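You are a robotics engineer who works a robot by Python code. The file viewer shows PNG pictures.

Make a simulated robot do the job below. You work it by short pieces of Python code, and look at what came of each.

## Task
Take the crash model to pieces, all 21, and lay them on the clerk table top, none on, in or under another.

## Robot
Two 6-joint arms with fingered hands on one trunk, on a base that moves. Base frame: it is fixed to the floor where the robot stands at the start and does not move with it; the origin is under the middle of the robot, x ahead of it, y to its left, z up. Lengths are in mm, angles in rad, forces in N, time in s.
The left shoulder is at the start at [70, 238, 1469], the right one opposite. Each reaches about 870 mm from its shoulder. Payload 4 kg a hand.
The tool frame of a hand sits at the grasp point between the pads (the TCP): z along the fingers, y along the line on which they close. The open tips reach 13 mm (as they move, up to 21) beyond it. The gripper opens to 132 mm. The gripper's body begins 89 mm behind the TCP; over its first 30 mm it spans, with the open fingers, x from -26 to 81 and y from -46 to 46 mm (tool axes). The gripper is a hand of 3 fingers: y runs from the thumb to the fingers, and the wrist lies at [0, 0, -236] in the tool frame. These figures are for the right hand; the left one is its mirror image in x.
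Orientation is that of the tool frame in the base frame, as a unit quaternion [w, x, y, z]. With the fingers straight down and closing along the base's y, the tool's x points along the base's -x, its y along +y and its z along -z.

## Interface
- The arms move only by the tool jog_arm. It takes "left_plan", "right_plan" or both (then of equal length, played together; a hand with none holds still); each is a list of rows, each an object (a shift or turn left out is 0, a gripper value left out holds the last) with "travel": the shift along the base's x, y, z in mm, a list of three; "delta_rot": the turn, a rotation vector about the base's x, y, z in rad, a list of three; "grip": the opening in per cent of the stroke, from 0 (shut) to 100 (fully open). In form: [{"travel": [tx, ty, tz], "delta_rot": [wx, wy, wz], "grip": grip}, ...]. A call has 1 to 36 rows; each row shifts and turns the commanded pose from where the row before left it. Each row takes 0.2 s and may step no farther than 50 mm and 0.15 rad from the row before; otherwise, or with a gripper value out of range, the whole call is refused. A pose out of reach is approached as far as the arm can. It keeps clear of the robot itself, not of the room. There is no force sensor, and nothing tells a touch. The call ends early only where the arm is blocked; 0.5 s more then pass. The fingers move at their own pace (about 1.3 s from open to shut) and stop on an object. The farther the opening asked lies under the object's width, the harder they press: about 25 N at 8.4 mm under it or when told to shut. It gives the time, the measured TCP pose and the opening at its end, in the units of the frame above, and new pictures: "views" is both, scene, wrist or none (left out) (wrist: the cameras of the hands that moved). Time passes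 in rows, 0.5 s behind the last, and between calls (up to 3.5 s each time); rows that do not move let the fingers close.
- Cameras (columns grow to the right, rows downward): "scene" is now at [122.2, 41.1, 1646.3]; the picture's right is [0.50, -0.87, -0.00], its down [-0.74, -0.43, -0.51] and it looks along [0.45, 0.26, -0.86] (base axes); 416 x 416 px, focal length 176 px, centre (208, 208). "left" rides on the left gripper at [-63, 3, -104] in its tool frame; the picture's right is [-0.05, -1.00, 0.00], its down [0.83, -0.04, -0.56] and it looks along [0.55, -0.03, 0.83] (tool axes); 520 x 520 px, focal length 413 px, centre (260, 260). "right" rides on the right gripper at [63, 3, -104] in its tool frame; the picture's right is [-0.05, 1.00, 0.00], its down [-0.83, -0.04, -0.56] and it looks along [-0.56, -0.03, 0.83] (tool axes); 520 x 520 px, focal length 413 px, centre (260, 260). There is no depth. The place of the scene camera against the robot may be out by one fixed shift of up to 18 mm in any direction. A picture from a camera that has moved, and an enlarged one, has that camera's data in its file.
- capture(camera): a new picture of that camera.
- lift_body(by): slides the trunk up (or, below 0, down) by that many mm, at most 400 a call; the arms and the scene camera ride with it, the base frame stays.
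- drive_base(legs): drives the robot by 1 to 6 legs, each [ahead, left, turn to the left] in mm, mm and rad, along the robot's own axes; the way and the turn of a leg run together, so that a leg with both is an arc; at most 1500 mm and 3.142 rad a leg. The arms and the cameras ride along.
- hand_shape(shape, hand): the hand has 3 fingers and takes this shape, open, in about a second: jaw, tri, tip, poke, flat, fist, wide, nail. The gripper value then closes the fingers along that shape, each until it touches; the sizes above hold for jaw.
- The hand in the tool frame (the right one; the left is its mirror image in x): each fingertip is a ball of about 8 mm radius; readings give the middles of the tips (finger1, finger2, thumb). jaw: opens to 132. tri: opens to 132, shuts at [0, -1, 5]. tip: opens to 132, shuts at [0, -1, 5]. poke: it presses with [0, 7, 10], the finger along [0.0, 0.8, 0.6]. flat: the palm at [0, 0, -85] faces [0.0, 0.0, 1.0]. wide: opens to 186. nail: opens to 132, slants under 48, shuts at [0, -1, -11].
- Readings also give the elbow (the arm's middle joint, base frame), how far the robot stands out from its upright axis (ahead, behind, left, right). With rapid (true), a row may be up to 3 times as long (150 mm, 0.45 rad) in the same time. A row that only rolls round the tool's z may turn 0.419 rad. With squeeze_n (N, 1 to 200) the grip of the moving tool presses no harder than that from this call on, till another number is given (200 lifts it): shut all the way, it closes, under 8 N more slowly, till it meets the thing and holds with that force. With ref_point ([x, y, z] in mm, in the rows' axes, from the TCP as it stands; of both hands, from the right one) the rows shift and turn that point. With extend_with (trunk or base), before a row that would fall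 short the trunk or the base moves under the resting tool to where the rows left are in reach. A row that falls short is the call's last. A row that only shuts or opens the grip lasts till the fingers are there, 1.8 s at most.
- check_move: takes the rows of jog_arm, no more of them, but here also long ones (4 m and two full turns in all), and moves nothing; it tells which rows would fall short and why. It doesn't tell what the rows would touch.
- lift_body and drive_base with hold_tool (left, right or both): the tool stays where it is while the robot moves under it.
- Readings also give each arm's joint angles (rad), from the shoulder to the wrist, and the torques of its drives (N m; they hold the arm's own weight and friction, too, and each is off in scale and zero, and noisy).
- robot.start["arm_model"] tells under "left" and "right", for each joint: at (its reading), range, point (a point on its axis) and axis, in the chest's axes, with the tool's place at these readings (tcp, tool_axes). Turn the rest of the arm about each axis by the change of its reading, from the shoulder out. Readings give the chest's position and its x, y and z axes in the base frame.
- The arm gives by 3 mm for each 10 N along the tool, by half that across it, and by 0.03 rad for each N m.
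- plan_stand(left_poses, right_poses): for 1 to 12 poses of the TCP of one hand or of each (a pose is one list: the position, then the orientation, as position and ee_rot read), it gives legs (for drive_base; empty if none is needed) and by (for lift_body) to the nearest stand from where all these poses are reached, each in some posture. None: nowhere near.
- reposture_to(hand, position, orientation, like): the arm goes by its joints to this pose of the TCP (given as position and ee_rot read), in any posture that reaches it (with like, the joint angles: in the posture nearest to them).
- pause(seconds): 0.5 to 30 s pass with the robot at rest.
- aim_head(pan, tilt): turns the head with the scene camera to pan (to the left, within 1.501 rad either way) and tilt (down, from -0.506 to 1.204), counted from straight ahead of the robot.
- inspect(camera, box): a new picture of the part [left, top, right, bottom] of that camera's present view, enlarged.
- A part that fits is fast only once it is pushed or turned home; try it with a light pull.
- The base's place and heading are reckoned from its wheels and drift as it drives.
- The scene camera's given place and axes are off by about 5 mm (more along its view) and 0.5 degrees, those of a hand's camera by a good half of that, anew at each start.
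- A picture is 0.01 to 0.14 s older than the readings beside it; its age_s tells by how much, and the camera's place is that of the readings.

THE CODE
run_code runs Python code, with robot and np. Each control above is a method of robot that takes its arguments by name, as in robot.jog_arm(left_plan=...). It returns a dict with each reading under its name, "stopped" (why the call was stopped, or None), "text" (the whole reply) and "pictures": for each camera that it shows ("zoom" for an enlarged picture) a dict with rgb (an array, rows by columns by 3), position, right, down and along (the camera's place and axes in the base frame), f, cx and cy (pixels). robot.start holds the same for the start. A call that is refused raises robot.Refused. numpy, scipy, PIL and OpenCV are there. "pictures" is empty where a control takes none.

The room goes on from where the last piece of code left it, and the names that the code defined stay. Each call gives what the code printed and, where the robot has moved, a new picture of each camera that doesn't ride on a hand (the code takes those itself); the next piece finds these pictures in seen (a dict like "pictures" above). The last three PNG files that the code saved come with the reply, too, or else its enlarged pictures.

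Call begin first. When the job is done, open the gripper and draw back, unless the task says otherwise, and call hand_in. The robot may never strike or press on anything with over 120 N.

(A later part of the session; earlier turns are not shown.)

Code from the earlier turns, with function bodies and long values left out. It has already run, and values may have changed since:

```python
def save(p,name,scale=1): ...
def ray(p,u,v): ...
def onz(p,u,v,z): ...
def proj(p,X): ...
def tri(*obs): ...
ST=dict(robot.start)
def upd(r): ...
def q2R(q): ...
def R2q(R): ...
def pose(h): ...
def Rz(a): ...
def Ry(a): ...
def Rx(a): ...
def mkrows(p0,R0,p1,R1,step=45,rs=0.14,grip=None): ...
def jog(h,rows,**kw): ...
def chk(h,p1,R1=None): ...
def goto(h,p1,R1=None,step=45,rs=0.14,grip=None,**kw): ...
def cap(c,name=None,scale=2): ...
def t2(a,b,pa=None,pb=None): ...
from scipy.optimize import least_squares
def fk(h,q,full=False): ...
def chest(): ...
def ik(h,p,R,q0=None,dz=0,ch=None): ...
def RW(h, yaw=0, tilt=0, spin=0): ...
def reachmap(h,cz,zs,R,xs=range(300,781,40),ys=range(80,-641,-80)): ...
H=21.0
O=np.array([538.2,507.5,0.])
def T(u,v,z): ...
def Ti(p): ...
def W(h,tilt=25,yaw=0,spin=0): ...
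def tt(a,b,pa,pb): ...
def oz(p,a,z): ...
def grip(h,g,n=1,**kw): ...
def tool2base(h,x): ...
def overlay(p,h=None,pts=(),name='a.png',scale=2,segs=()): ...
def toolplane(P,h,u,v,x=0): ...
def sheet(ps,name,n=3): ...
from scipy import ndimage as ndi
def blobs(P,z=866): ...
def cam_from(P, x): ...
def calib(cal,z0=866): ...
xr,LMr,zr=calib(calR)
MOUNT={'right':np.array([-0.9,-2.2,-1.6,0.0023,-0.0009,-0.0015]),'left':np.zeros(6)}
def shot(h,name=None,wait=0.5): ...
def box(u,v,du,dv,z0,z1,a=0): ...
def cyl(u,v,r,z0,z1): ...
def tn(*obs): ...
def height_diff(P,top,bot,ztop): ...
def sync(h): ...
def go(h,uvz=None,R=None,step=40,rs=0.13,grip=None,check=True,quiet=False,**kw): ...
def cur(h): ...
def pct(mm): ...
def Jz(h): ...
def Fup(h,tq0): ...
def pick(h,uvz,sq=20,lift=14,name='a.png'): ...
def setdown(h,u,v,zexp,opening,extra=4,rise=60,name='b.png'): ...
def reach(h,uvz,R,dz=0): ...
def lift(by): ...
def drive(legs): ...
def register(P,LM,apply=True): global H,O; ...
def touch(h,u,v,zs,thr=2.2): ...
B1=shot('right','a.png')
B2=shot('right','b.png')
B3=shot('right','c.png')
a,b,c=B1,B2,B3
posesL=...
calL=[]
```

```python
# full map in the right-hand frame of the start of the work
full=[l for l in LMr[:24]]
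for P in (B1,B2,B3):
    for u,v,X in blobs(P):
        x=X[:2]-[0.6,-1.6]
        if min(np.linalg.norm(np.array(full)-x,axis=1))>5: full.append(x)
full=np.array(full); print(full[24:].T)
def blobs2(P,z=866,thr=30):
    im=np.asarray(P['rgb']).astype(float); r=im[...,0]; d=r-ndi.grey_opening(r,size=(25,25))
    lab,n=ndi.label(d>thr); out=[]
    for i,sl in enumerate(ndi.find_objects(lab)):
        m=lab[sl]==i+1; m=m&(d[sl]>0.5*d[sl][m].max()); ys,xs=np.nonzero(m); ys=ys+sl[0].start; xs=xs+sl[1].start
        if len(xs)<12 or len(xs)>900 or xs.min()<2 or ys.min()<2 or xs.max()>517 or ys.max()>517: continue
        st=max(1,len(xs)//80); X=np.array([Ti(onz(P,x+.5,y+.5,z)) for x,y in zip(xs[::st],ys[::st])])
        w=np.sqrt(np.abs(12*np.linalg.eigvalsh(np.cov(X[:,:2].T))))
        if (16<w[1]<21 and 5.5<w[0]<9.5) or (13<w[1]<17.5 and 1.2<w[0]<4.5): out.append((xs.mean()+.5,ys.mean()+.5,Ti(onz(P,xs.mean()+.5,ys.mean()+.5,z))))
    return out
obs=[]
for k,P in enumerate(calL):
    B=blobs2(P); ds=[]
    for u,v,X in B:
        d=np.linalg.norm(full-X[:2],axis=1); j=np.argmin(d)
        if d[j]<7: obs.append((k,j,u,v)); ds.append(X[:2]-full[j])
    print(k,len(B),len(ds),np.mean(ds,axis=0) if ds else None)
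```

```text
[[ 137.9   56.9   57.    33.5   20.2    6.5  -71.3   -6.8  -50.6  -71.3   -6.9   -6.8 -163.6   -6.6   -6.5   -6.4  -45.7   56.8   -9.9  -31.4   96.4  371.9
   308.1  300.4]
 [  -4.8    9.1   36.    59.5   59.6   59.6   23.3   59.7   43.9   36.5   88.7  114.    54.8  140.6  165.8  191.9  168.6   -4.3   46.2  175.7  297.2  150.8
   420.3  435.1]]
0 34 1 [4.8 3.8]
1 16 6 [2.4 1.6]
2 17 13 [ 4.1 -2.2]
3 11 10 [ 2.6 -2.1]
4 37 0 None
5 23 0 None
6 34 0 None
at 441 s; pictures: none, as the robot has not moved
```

```python
good=[i for i,l in enumerate(full) if i<24 or i in (24,25,26,27,28,29,30,31,33,34,35,37,38,39,41)]
MAP=full[good]
def findshift(B,rng=20):
    best=None
    for du in np.arange(-rng,rng+1,1.):
        for dv in np.arange(-rng,rng+1,1.):
            d=np.linalg.norm(B[:,None,:]-MAP[None]-[du,dv],axis=2).min(1); s=np.exp(-(d/2.5)**2).sum()
            if best is None or s>best[0]: best=(s,du,dv)
    return best
obs=[]
for k,P in enumerate(calL):
    B=blobs2(P); s,du,dv=findshift(np.array([b[2][:2] for b in B]),14); n=0
    for u,v,X in B:
        d=np.linalg.norm(MAP+[du,dv]-X[:2],axis=1); j=np.argmin(d)
        if d[j]<3.5: obs.append((k,j,u,v)); n+=1
    print(k,len(B),n,round(s,1),du,dv)
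n=len(calL)
def f(x):
    L=np.c_[MAP@Rz(x[8]).as_matrix()[:2,:2].T+x[6:8],np.full(len(MAP),866+x[9])]; LB=O+Rz(H).apply(L); D=x[10:].reshape(n,6)
    Qs=[cam_from(cam_from(P,x[:6]),D[k]) for k,P in enumerate(calL)]
    return np.r_[np.ravel([(proj(Qs[k],LB[j])-[u,v])/0.6 for k,j,u,v in obs]),(D[:,:3]/0.8).ravel(),(D[:,3:]/0.003).ravel(),x[:3]/3,x[3:6]/0.007,x[9]/2]
s=least_squares(f,np.r_[np.zeros(6),5,5,0,0,np.zeros(6*n)],loss='soft_l1',x_scale='jac')
print(np.round(s.x[:10],4).tolist(),np.round(np.sqrt(np.diag(np.linalg.inv(s.jac.T@s.jac)))[:10],3).tolist(),0.6*np.sqrt(np.mean(s.fun[:2*len(obs)]**2)))
D=s.x[10:].reshape(n,6); print(np.c_[D[:,:3],D[:,3:]*1000]); xs=s.x
```

```text
0 34 31 26.9 6.0 4.0
1 16 14 13.2 7.0 1.0
2 17 13 12.7 4.0 -2.0
3 11 10 9.6 3.0 -2.0
4 37 34 31.8 4.0 7.0
5 23 23 16.7 7.0 5.0
6 34 30 28.4 7.0 6.0
[0.8171, 3.4851, 2.2811, -0.0038, 0.0041, -0.0027, 2.3975, 2.9616, 0.2497, 0.805] [0.757, 1.117, 1.5, 0.002, 0.003, 0.005, 0.958, 0.615, 0.322, 1.673] 0.3380235887687682
[[-0.6 -0.4  0.4 -0.2  0.8 -0.8]
 [-0.1  0.2 -0.6  0.2 -0.1  2.4]
 [-0.6  0.8 -0.7 -0.  -2.2  1.2]
 [ 0.6 -0.3  0.   1.7 -0.   0.8]
 [-0.2 -0.2  0.6  0.2 -2.2 -1.4]
 [ 0.4 -0.1  0.8 -1.8  1.5 -2.9]
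 [ 0.6  0.3 -0.3 -0.7  3.1 -0.1]]
at 441 s; pictures: none, as the robot has not moved
```

```python
MOUNT['left']=xs[:6].copy()
O=T(xs[6],xs[7],0); H=H+xs[8]
go('left',(-32,74,990),W('left',0))
go('left',(-32,74,935),step=15)
P=shot('left'); overlay(P,'left',segs=box(-31.6,75.6,30,116,886,903)+box(-31.6,75.6,32,120,866,886)+box(-74.8,64.9,20,20,868,877)+box(-74.8,64.9,14.5,14.5,908,937)+cyl(-76.4,164.5,15.3,905,917),name='a.png')
```

```text
at [-32.3  76.8 989.6] err [-0.3  2.8 -0.4] 0.5 open 132.0
at [-32.6  74.4 933.3] err [-0.6  0.4 -1.7] 0.5 open 132.0
at 444 s; pictures: scene, a.png
```

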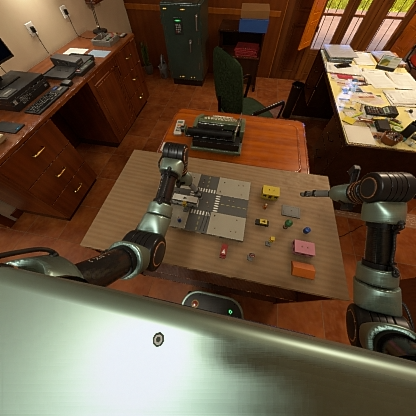

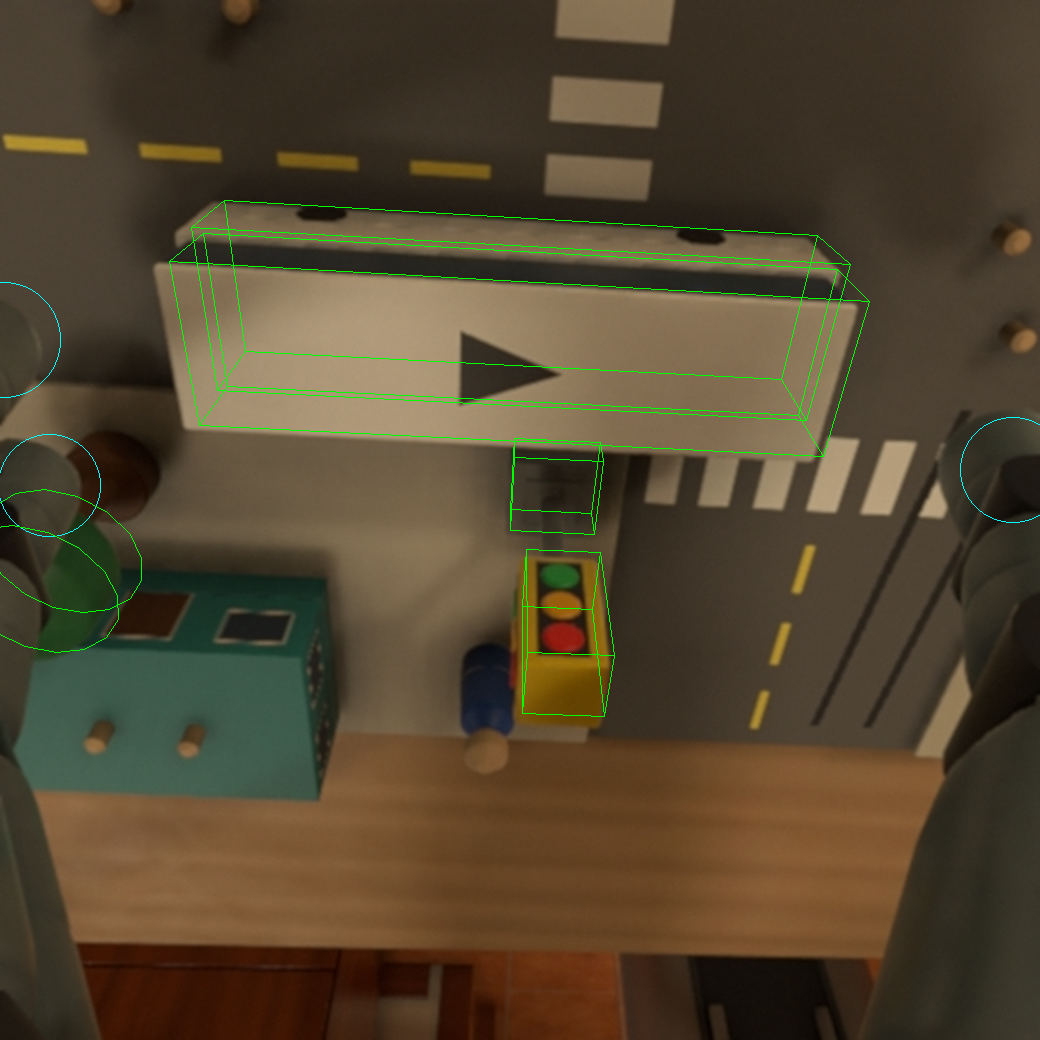

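```python
go('left',(-31,75,925),step=10)
pick('left',(-31,75,896),20,name='a.png');
```

```text
at [-31.   76.5 925.3] err [-0.   1.5  0.3] 0.3 open 132.0
at [-31.   76.6 896.5] err [-0.   1.6  0.5] 0.5 open 132.0
held 115.0 [[-11.6, 65.5, 5.1], [12.3, 65.4, 5.5], [-0.1, -65.9, 4.2]]
at [-31.1  76.3 910.1] err [-0.1  1.3  0.1] 0.5 open 110.8
F -3.3
at 449 s; pictures: scene, a.png
```

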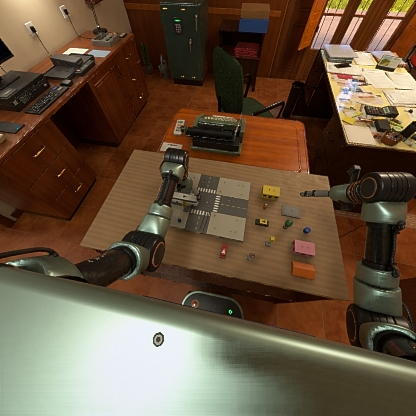

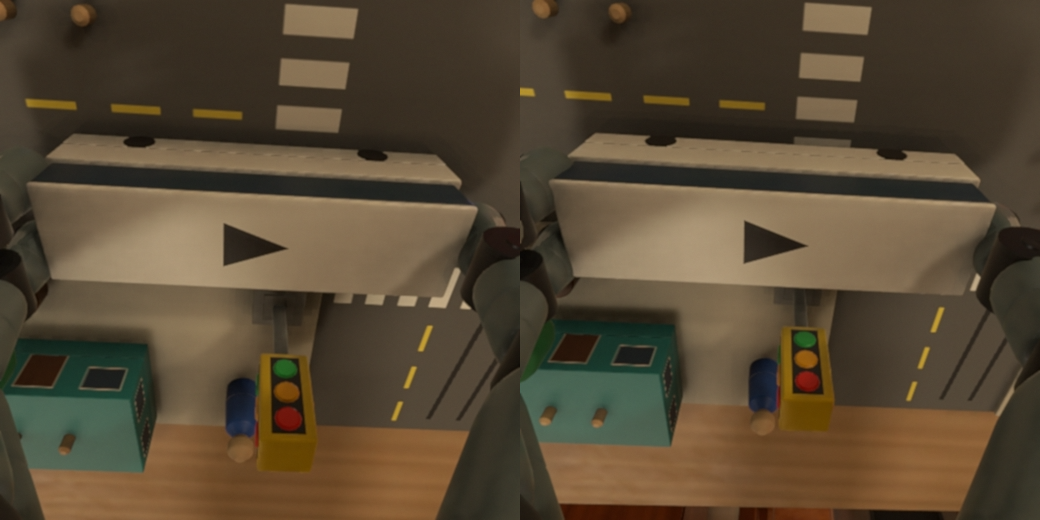

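```python
go('left',(-28,75,940),step=10)
go('left',(-10,110,965),step=20)
go('left',(-20,310,960),step=25)
go('left',(-235,330,915),step=25)
setdown('left',-235,330,879.5,132,rise=50);
go('left',(-200,220,950),grip=pct(30))
go('left',(-134,73,945))
go('left',(-134,73,922),step=12)
P=shot('left'); overlay(P,'left',segs=cyl(-133.5,74,7.5,868,890)+cyl(-133.5,74,5,897,897),name='a.png')
```

```text
at [-27.7  76.7 940.4] err [0.3 1.7 0.4] 0.4 open 110.1
at [-11.5 114.1 965.6] err [-1.5  4.1  0.6] 0.3 open 110.1
at [-19.8 312.1 959.2] err [ 0.2  2.1 -0.8] 0.3 open 110.1
at [-233.9  331.4  913.4] err [ 1.1  1.4 -1.6] 0.4 open 110.3
[(883.0, 883.2, -0.3), (881.5, 882.3, 0.1), (880.0, 882.1, 4.4)] open 110.2
at [-200.8  219.8  948.5] err [-0.8 -0.2 -1.5] 0.4 open 78.2
at [-132.6   74.2  943.4] err [ 1.4  1.2 -1.6] 0.4 open 29.1
at [-134.    72.6  921.5] err [ 0.  -0.4 -0.5] 0.4 open 29.1
at 467 s; pictures: scene, b.png, a.png
```

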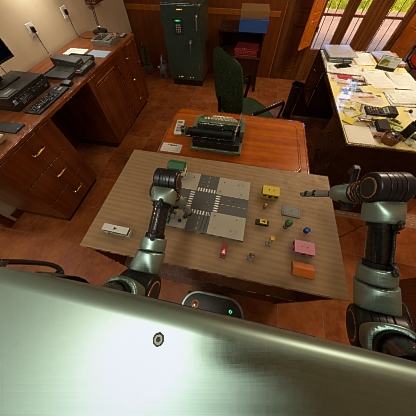

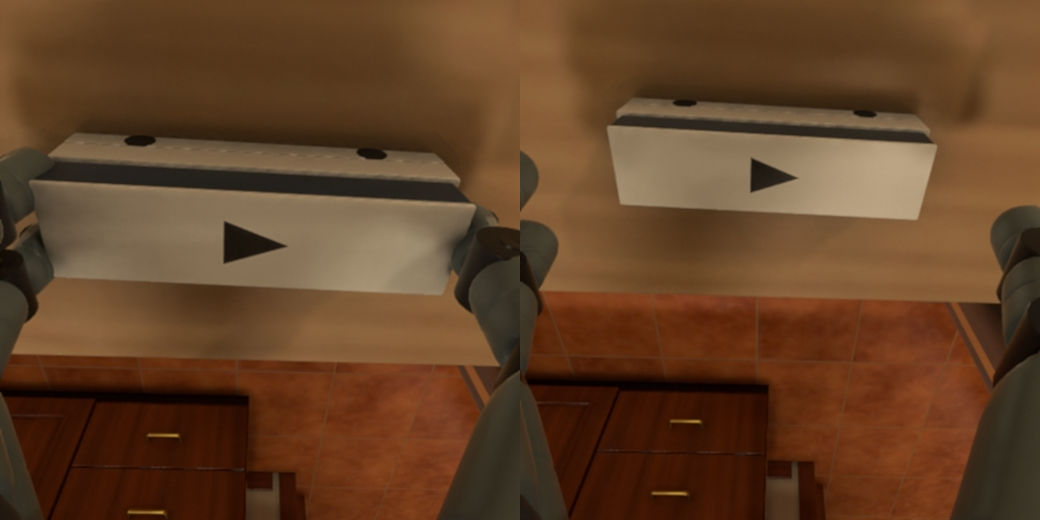

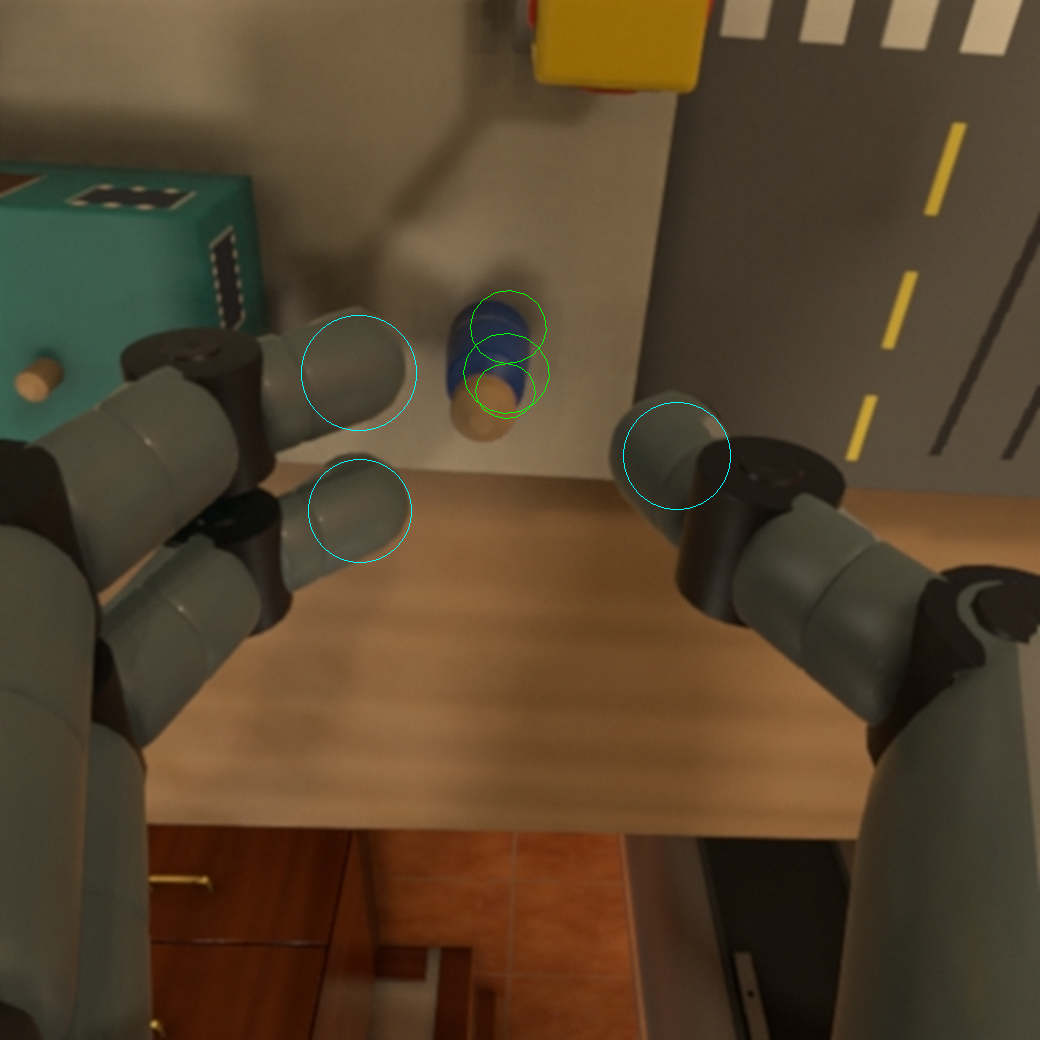

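```python
go('left',(-136,76,920),check=False)
go('left',(-136,76,888),step=8)
P=shot('left'); overlay(P,'left',segs=cyl(-136,77,7.5,868,890)+cyl(-136,77,5,897,897),name='a.png')
```

```text
at [-135.7   76.9  917.5] err [ 0.3  0.9 -2.5] 0.3 open 29.1
at [-135.    75.4  886.7] err [ 1.  -0.6 -1.3] 0.5 open 28.0
at 470 s; pictures: scene, a.png
```

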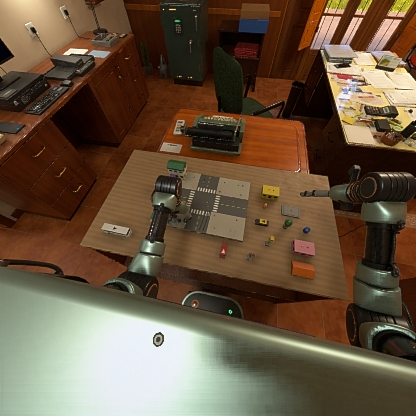

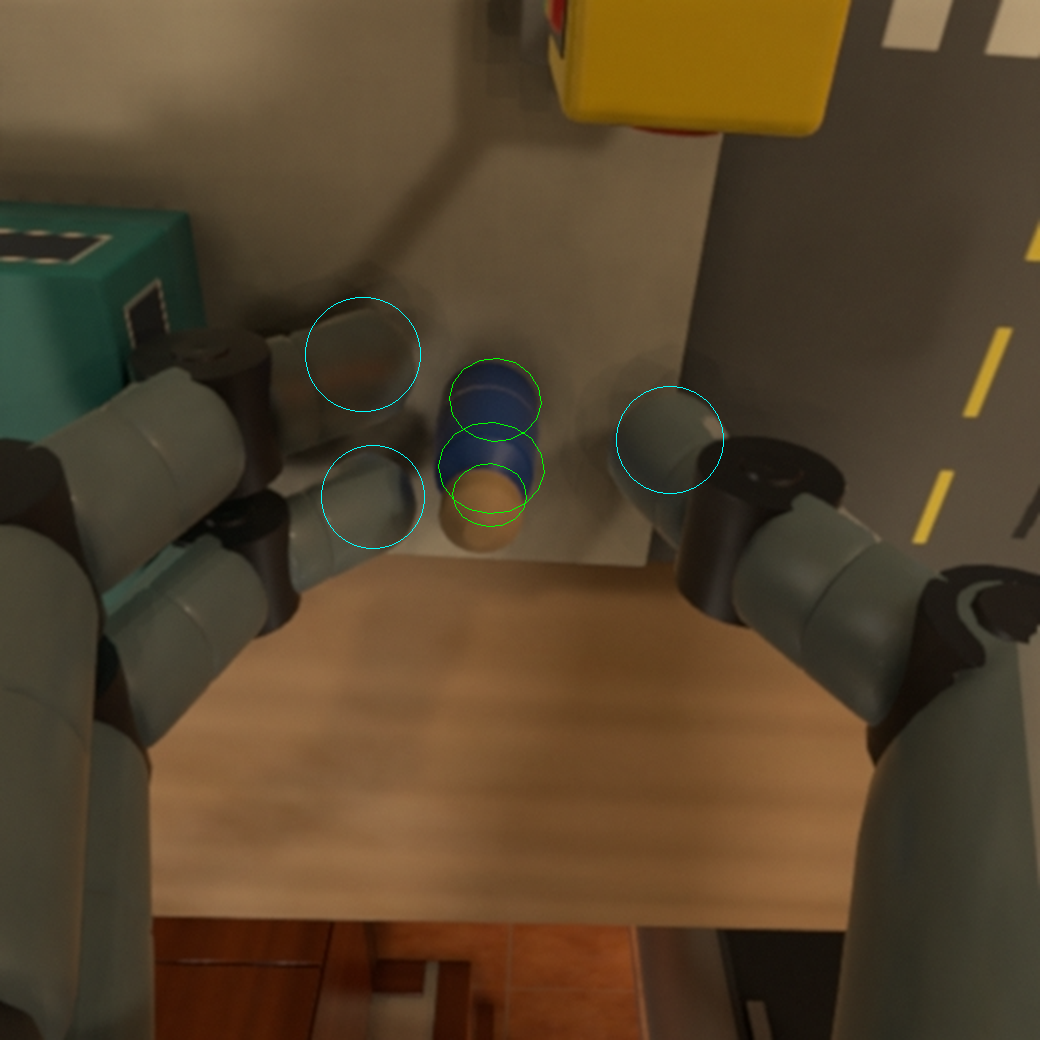

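```python
pick('left',(-136,76,888),12,name='a.png');
```

```text
at [-134.4   73.5  887.9] err [ 1.6 -2.5 -0.1] 0.1 open 28.7
held 7.1 [[-12.3, 8.3, 5.1], [11.5, 7.7, 5.0], [0.2, -15.0, 4.5]]
at [-135.1   75.3  901.1] err [ 0.9 -0.7 -0.9] 0.1 open 7.0
F 0.0
at 474 s; pictures: scene, a.png
```

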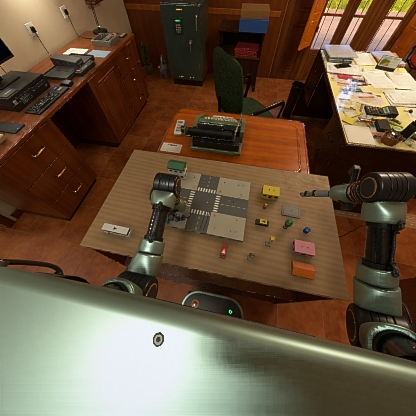

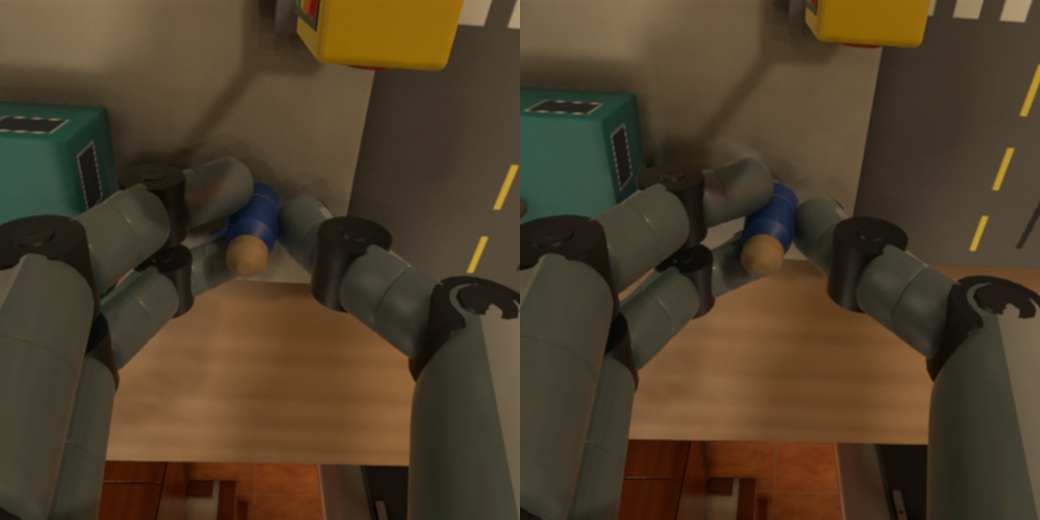

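```python
go('left',(-138,76,932),step=10)
go('left',(-200,140,930),step=20)
go('left',(-235,195,905),step=20)
setdown('left',-235,195,870,32,rise=55);
go('left',(-140,150,955),grip=pct(34))
go('left',(-100,125,968))
go('left',(-77,68,968))
P=shot('left'); overlay(P,'left',segs=box(-76.5,67.5,20,20,868,877)+box(-76.5,67.5,14.5,14.5,908,937),name='a.png')
```

```text
at [-136.2   77.7  930.8] err [ 1.8  1.7 -1.2] 0.1 open 7.0
at [-202.7  143.6  930.2] err [-2.7  3.6  0.2] 0.1 open 7.4
at [-235.9  196.4  903.8] err [-0.9  1.4 -1.2] 0.1 open 6.5
[(873.5, 872.9, 0.9), (872.0, 871.3, 0.8), (870.5, 868.8, 0.4), (869.0, 867.0, 1.1), (867.5, 867.5, 0.6), (866.0, 867.3, 3.2)] open 6.0
at [-142.   151.1  953.9] err [-2.   1.1 -1.1] 0.3 open 34.0
at [-100.8  127.8  967.4] err [-0.8  2.8 -0.6] 0.2 open 34.0
at [-77.8  69.9 967. ] err [-0.8  1.9 -1. ] 0.1 open 34.0
at 489 s; pictures: scene, b.png, a.png
```

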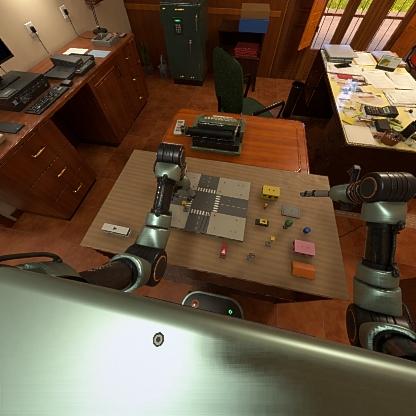

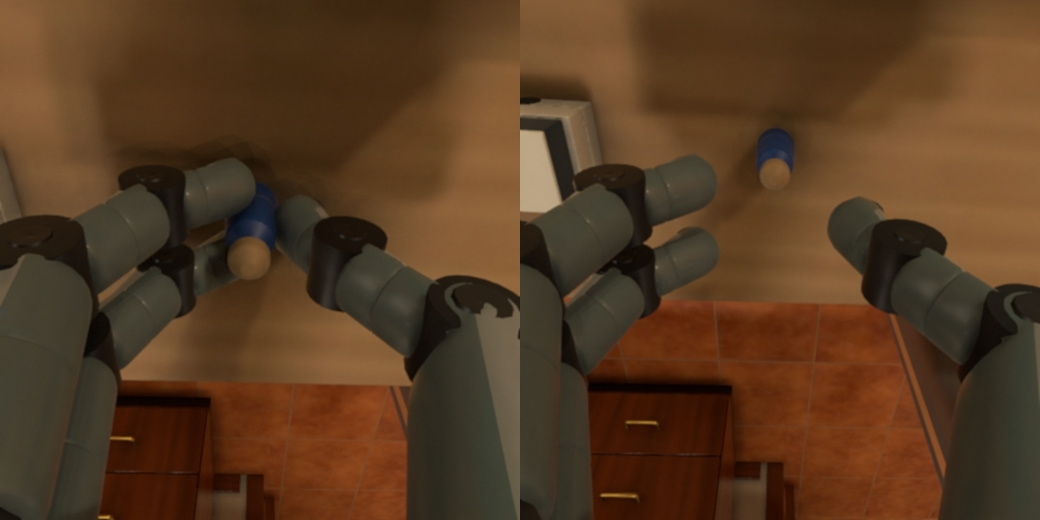

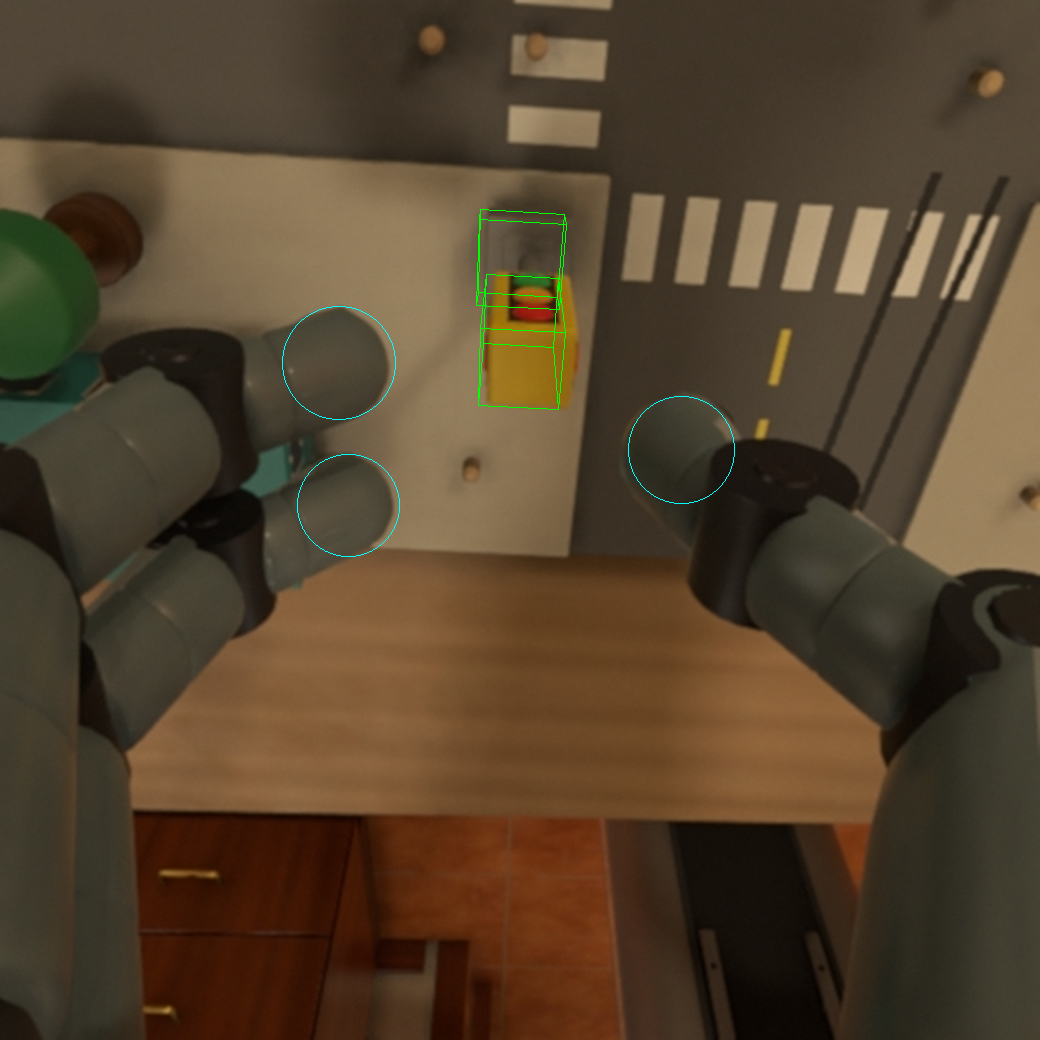

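```python
go('left',(-75.7,65,960),check=False)
go('left',(-75.7,65,888),step=9)
P=shot('left'); overlay(P,'left',segs=box(-76.5,66,20,20,868,877),name='a.png')
```

```text
at [-76.3  65.  959.1] err [-0.6  0.  -0.9] 0.1 open 34.0
at [-76.5  66.1 886.4] err [-0.8  1.1 -1.6] 0.1 open 34.0
at 493 s; pictures: scene, a.png
```

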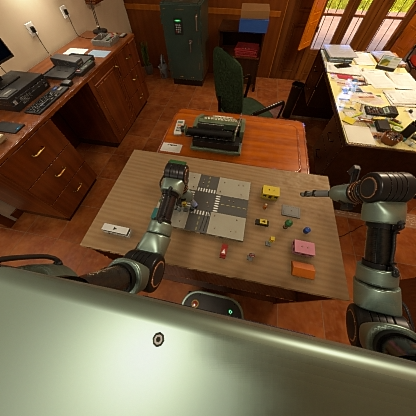

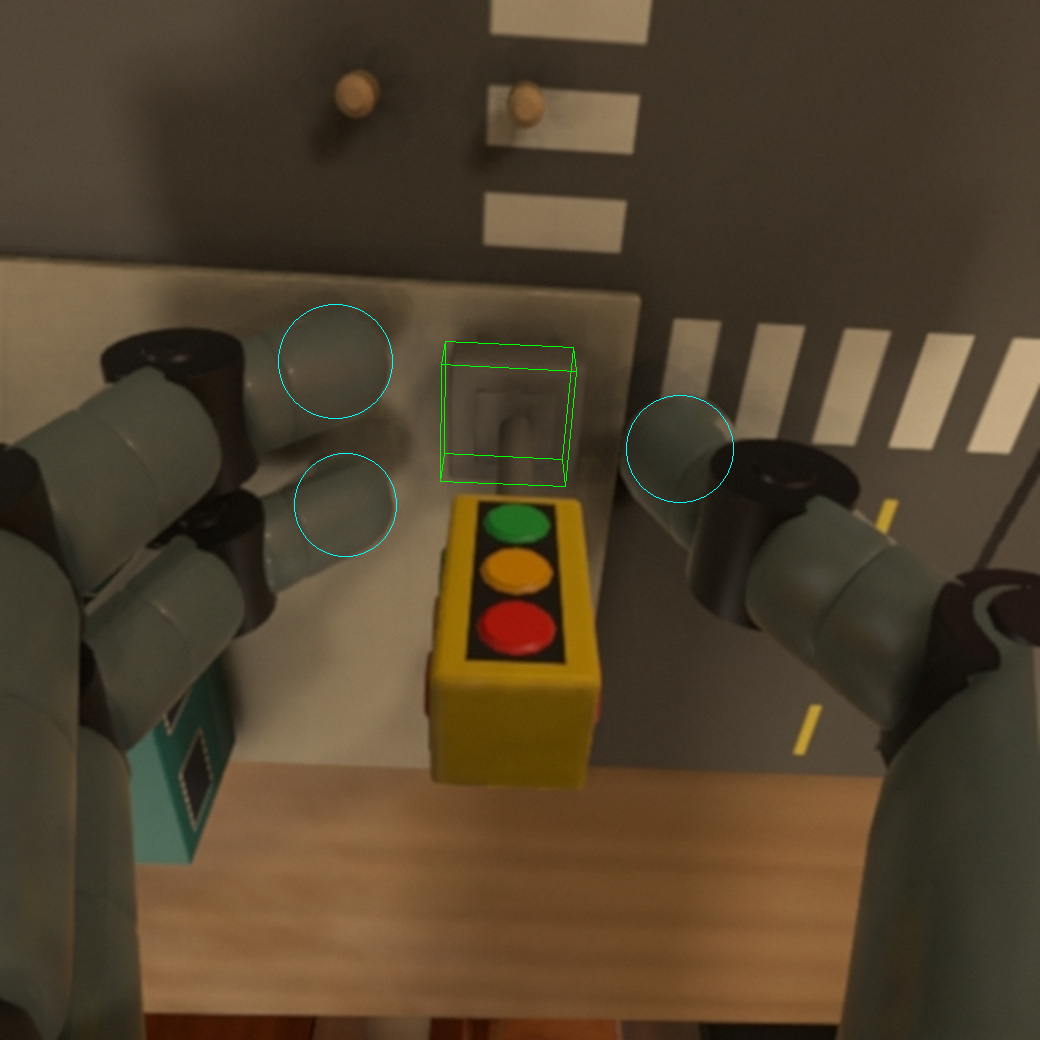

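```python
zt=touch('left',-75.1,64.7,(885.5,884,882.5,881))
go('left',(-75.1,64.7,zt+0.7),check=False)
grip('left',pct(22),squeeze_n=16); print(ST['left_opening'],ST['left_fingertips'])
grip('left',0); print(ST['left_opening'],ST['left_fingertips'])
P1=shot('left'); tq0=np.array(ST['left_joint torques'])
for z in (zt+6,zt+14):
    go('left',(-75.1,64.7,z),step=1.5,check=False); print(round(Fup('left',tq0),1),ST['left_fingertips'])
P2=shot('left')
go('left',(-75.1,64.7,zt+26),step=2,check=False); print(round(Fup('left',tq0),1),ST['left_fingertips'])
P3=shot('left'); sheet([P1,P2,P3],'a.png',3)
```

```text
885.5 [-74.9  65.1 884.2] 0.5
884 [-75.3  66.7 882.9] 2.3
at [-75.7  66.9 883. ] err [-0.6  2.2 -1.7] 0.1 open 34.1
23.8 [[-12.2, 19.4, 4.9], [12.4, 19.1, 5.0], [-0.4, -20.1, 3.3]]
17.6 [[-11.5, 13.8, 5.1], [12.0, 14.9, 4.3], [0.5, -16.5, 3.6]]
at [-76.7  66.2 888.4] err [-1.6  1.5 -1.6] 0.1 open 11.8
2.1 [[-12.1, 9.8, 4.0], [12.8, 11.4, 4.3], [-0.3, -10.8, 1.8]]
at [-76.5  64.7 896.2] err [-1.4  0.  -1.8] 0.1 open 11.1
-0.3 [[-12.1, 9.8, 4.0], [12.8, 11.4, 4.3], [-1.2, -10.2, 1.2]]
at [-75.7  66.4 909.1] err [-0.6  1.7 -0.9] 0.1 open 11.1
0.4 [[-12.1, 9.8, 4.0], [12.8, 11.4, 4.3], [-1.2, -10.2, 1.2]]
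at 502 s; pictures: scene, a.png
```

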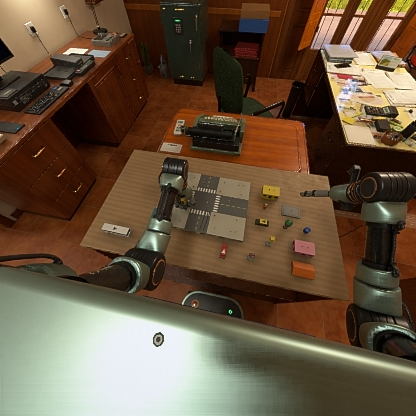

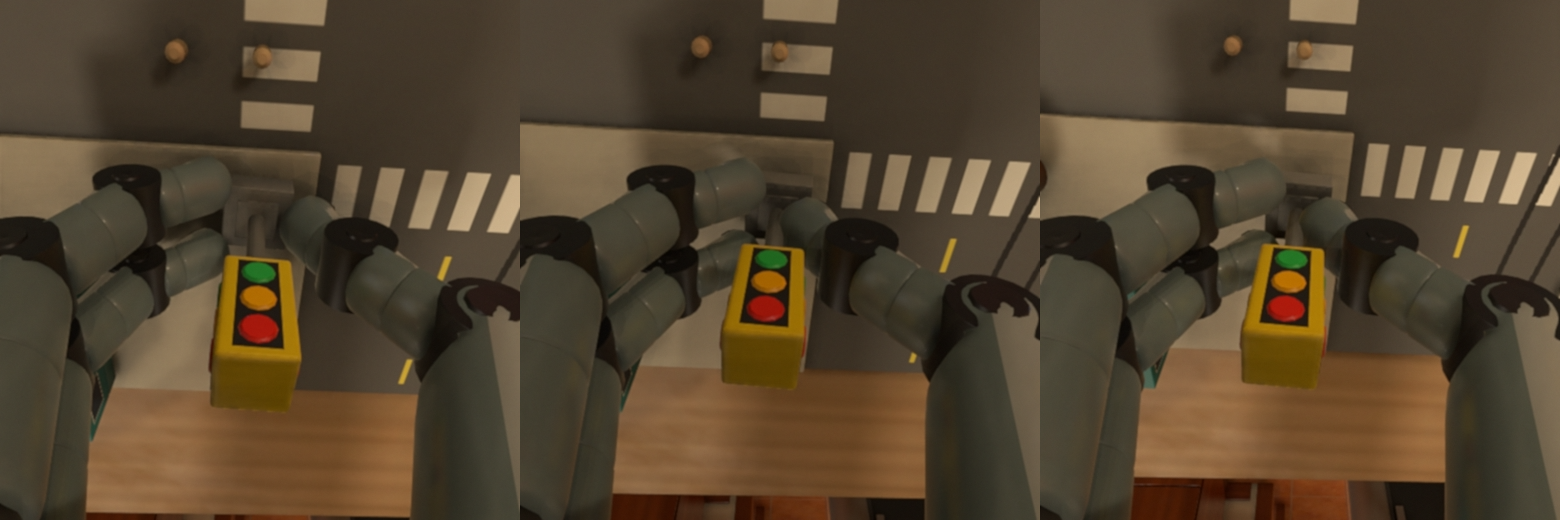

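```python
go('left',(-78,66,932),step=5)
go('left',(-170,85,930),step=15)
go('left',(-230,110,905),step=15)
setdown('left',-230,110,872,36,extra=9,rise=80);
go('left',(-150,150,955),grip=pct(94))
go('left',(-134,159,930),step=15)
P=shot('left'); overlay(P,'left',segs=box(-134,159.5,50,77,868,897),name='a.png')
```

```text
at [-76.9  67.6 931.2] err [ 1.1  1.6 -0.8] 0.1 open 11.1
at [-170.7   85.   929.7] err [-0.7  0.  -0.3] 0.1 open 11.2
at [-230.5  110.6  905.5] err [-0.5  0.6  0.5] 0.1 open 11.2
[(875.5, 874.1, 0.5), (874.0, 872.1, 0.7), (872.5, 871.1, -0.1), (871.0, 871.1, 0.5), (869.5, 870.8, 3.7)] open 11.2
at [-148.8  149.2  954.9] err [ 1.2 -0.8 -0.1] 0.1 open 93.0
at [-134.5  157.9  928.3] err [-0.5 -1.1 -1.7] 0.1 open 93.1
at 517 s; pictures: scene, b.png, a.png
```

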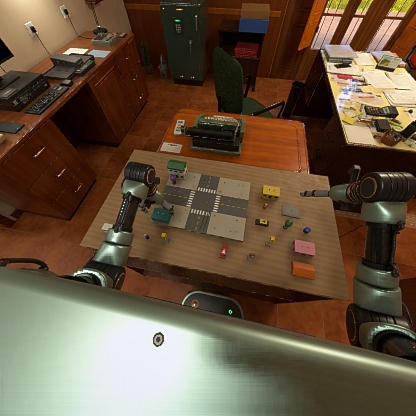

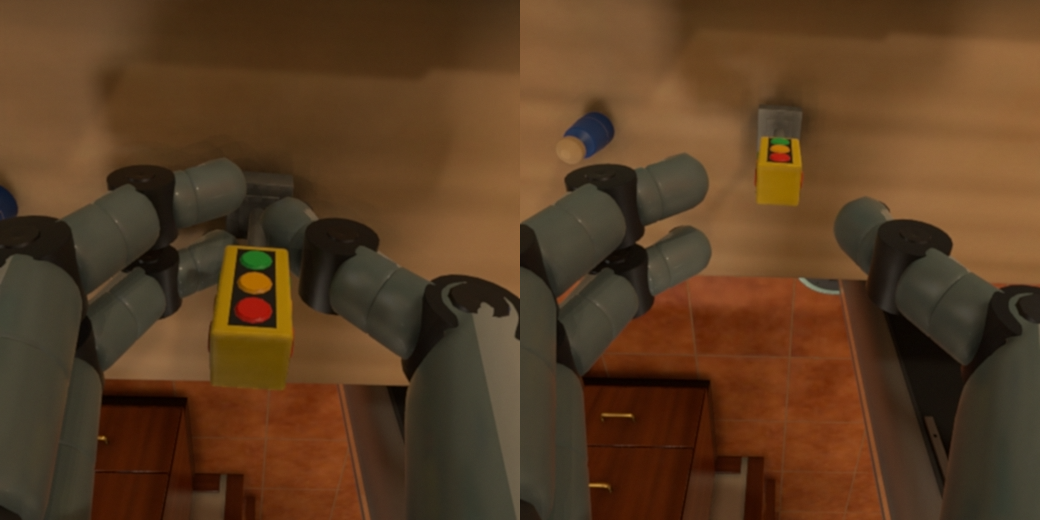

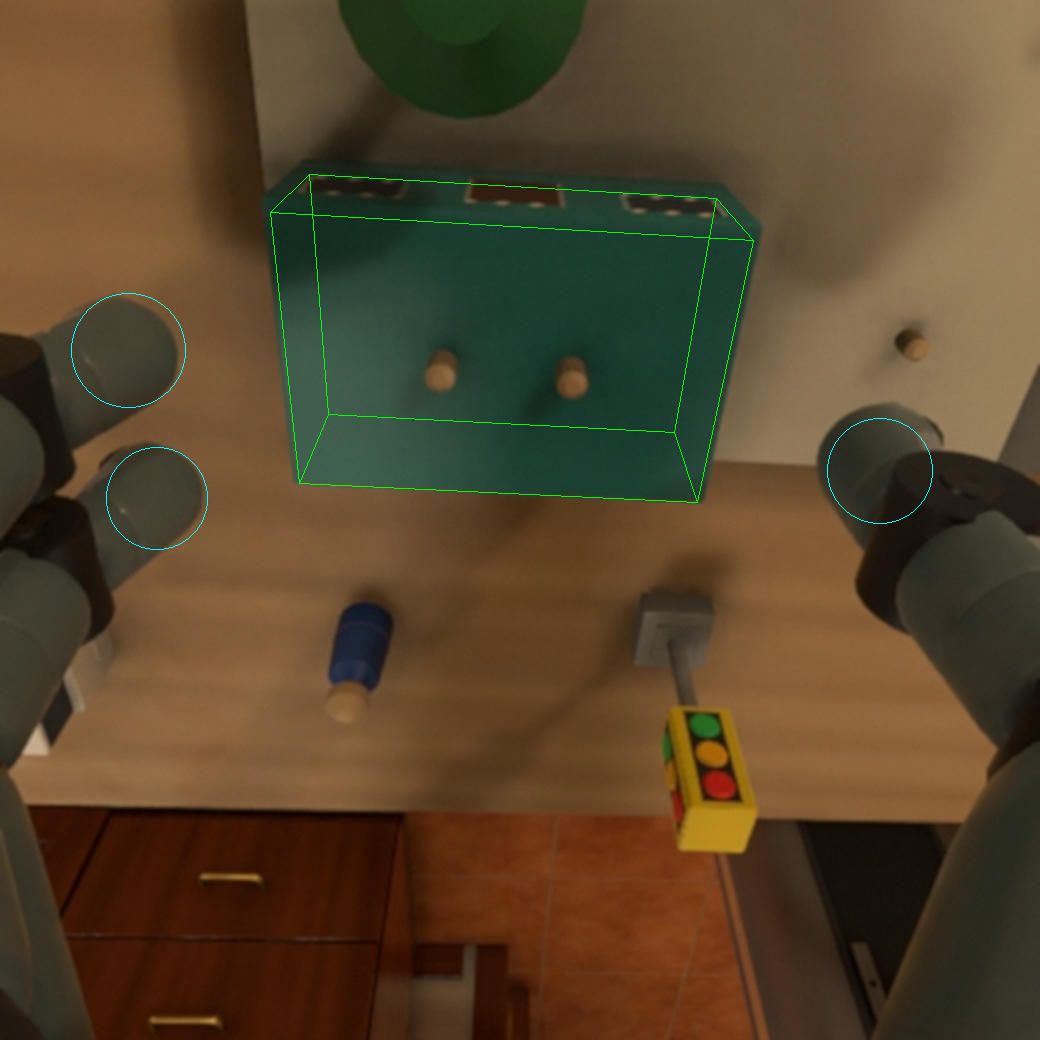

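```python
pick('left',(-132.5,160,891),20,name='c.png')
assert 65<ST['left_opening']<80
go('left',(-134,160,922),step=10)
go('left',(-155,330,915),step=22)
setdown('left',-155,330,872.5,94,rise=70);
go('left',(-100,250,965),grip=pct(46))
go('left',(-77,166,965))
go('left',(-77,166,950),step=12)
P=shot('left'); overlay(P,'left',segs=cyl(-76.5,166,15.3,905,917)+cyl(-76.5,166,9.5,868,876)+cyl(-76.5,166,6,928,928),name='a.png')
```

```text
at [-133.   160.   890.7] err [-0.5 -0.  -0.3] 0.1 open 93.1
held 71.4 [[-12.0, 41.9, 4.8], [12.6, 42.8, 5.0], [0.1, -47.2, 3.7]]
at [-131.6  162.6  903.6] err [ 0.9  2.6 -1.4] 0.1 open 71.5
F -0.2
at [-133.4  161.9  921. ] err [ 0.6  1.9 -1. ] 0.1 open 71.5
at [-154.2  330.4  913.4] err [ 0.8  0.4 -1.6] 0.1 open 71.5
[(876.0, 876.9, 0.0), (874.5, 874.6, -0.5), (873.0, 872.2, 0.0), (871.5, 870.7, 1.0), (870.0, 870.4, 1.3), (868.5, 870.2, 4.5)] open 71.4
at [-98.8 251.4 964.8] err [ 1.2  1.4 -0.2] 0.1 open 45.3
at [-75.4 166.5 964.1] err [ 1.6  0.5 -0.9] 0.1 open 45.7
at [-75.9 168.1 949. ] err [ 1.1  2.1 -1. ] 0.2 open 45.7
at 539 s; pictures: scene, c.png, b.png, a.png
```

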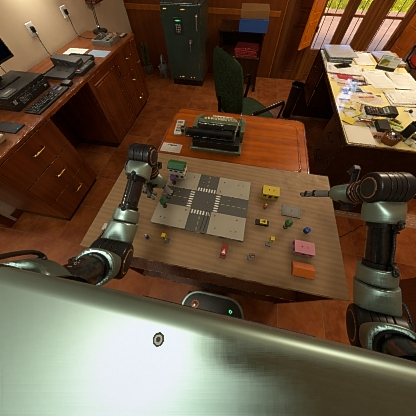

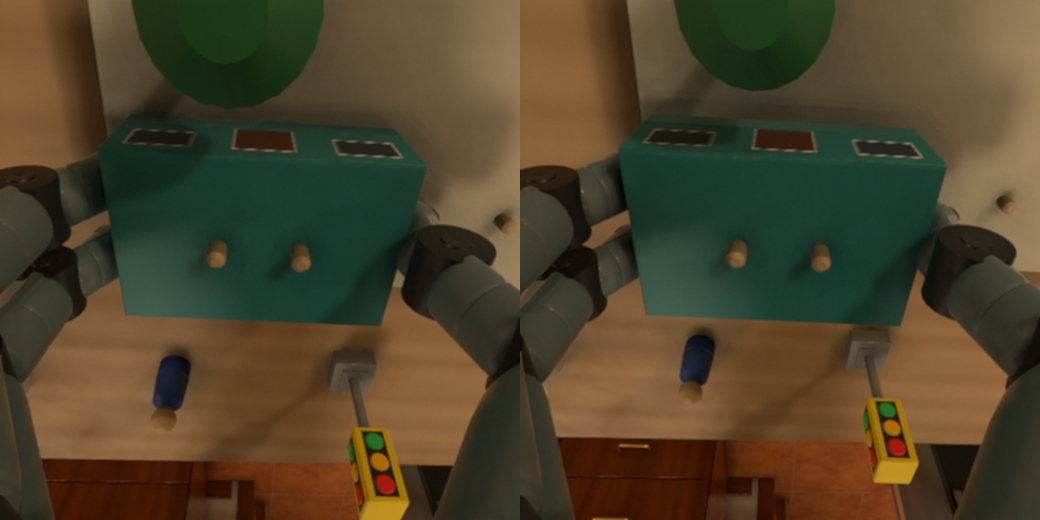

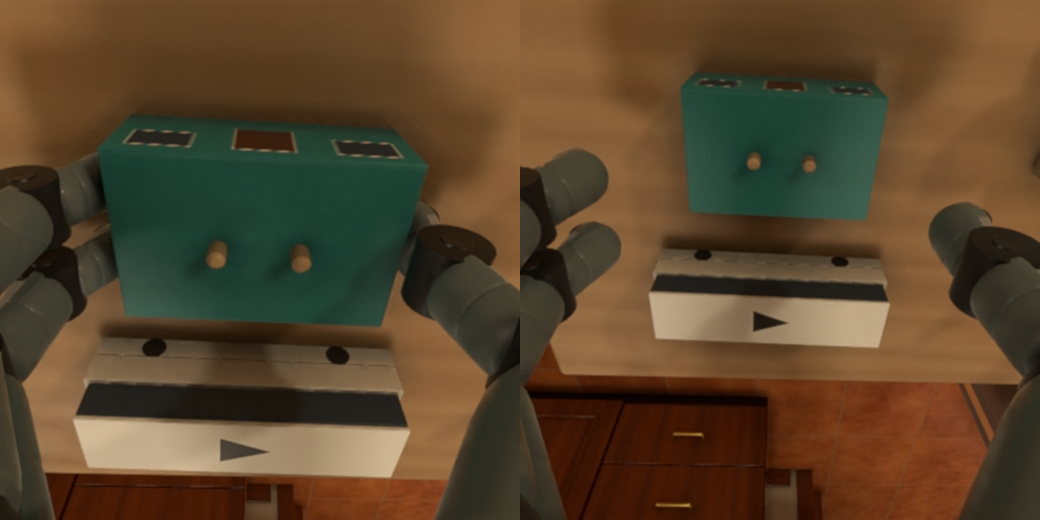

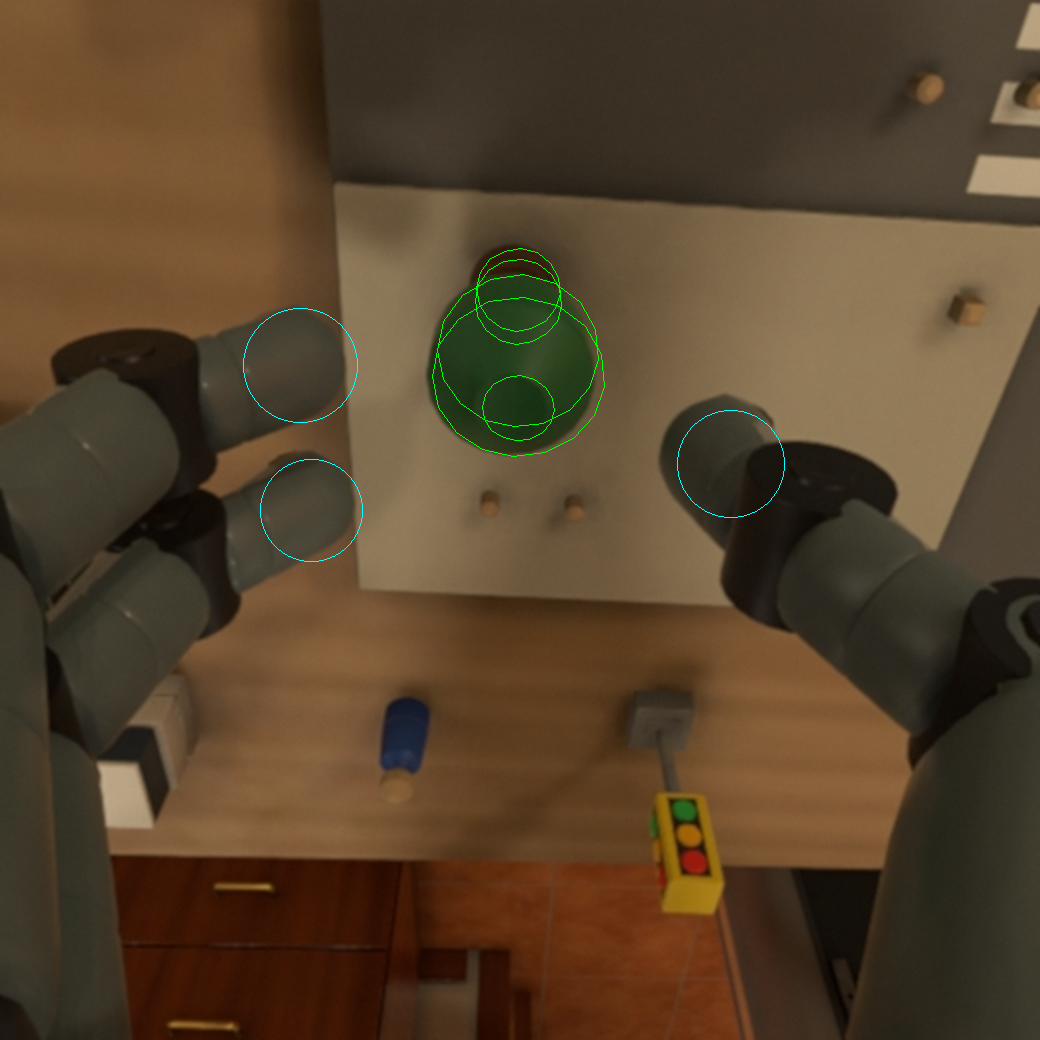

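```python
pick('left',(-76.5,164.8,917.5),15,name='c.png')
assert 18<ST['left_opening']<30
go('left',(-76.5,166,945),step=8)
go('left',(-75,375,935),step=22)
setdown('left',-75,375,898.5,48,rise=60);
go('left',(0,260,965),grip=pct(46))
go('left',(55,175,985))
go('left',(63,166.5,985))
go('left',(63,166.5,952),step=12)
P=shot('left'); overlay(P,'left',segs=cyl(63.5,168,15.3,905,917)+cyl(63.5,168,9.5,868,876)+cyl(63.5,168,6,928,928)+box(119,157,54,81,940,946),name='a.png')
```

```text
at [-75.2 166.3 917. ] err [ 1.3  1.5 -0.5] 0.1 open 45.7
held 21.7 [[-12.0, 19.2, 5.3], [12.5, 22.1, 4.9], [-0.3, -16.8, 4.2]]
at [-75.3 164.4 930.5] err [ 1.2 -0.4 -1. ] 0.1 open 21.7
F 0.3
at [-75.9 164.9 944.8] err [ 0.6 -1.1 -0.2] 0.1 open 21.7
at [-72.6 376.7 934.2] err [ 2.4  1.7 -0.8] 0.1 open 22.2
[(902.0, 900.8, 0.1), (900.5, 899.1, -0.5), (899.0, 898.6, 0.5), (897.5, 895.7, -0.1), (896.0, 895.3, 1.9), (894.5, 895.5, 4.0)] open 22.9
at [  3.6 262.2 965.6] err [3.6 2.2 0.6] 0.2 open 46.9
at [ 57.9 175.  986.5] err [ 2.9 -0.   1.5] 0.1 open 46.9
at [ 65.8 167.7 986.2] err [2.8 1.2 1.2] 0.2 open 46.9
at [ 64.5 166.6 950.8] err [ 1.5  0.1 -1.2] 0.1 open 46.9
at 561 s; pictures: scene, c.png, b.png, a.png
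```

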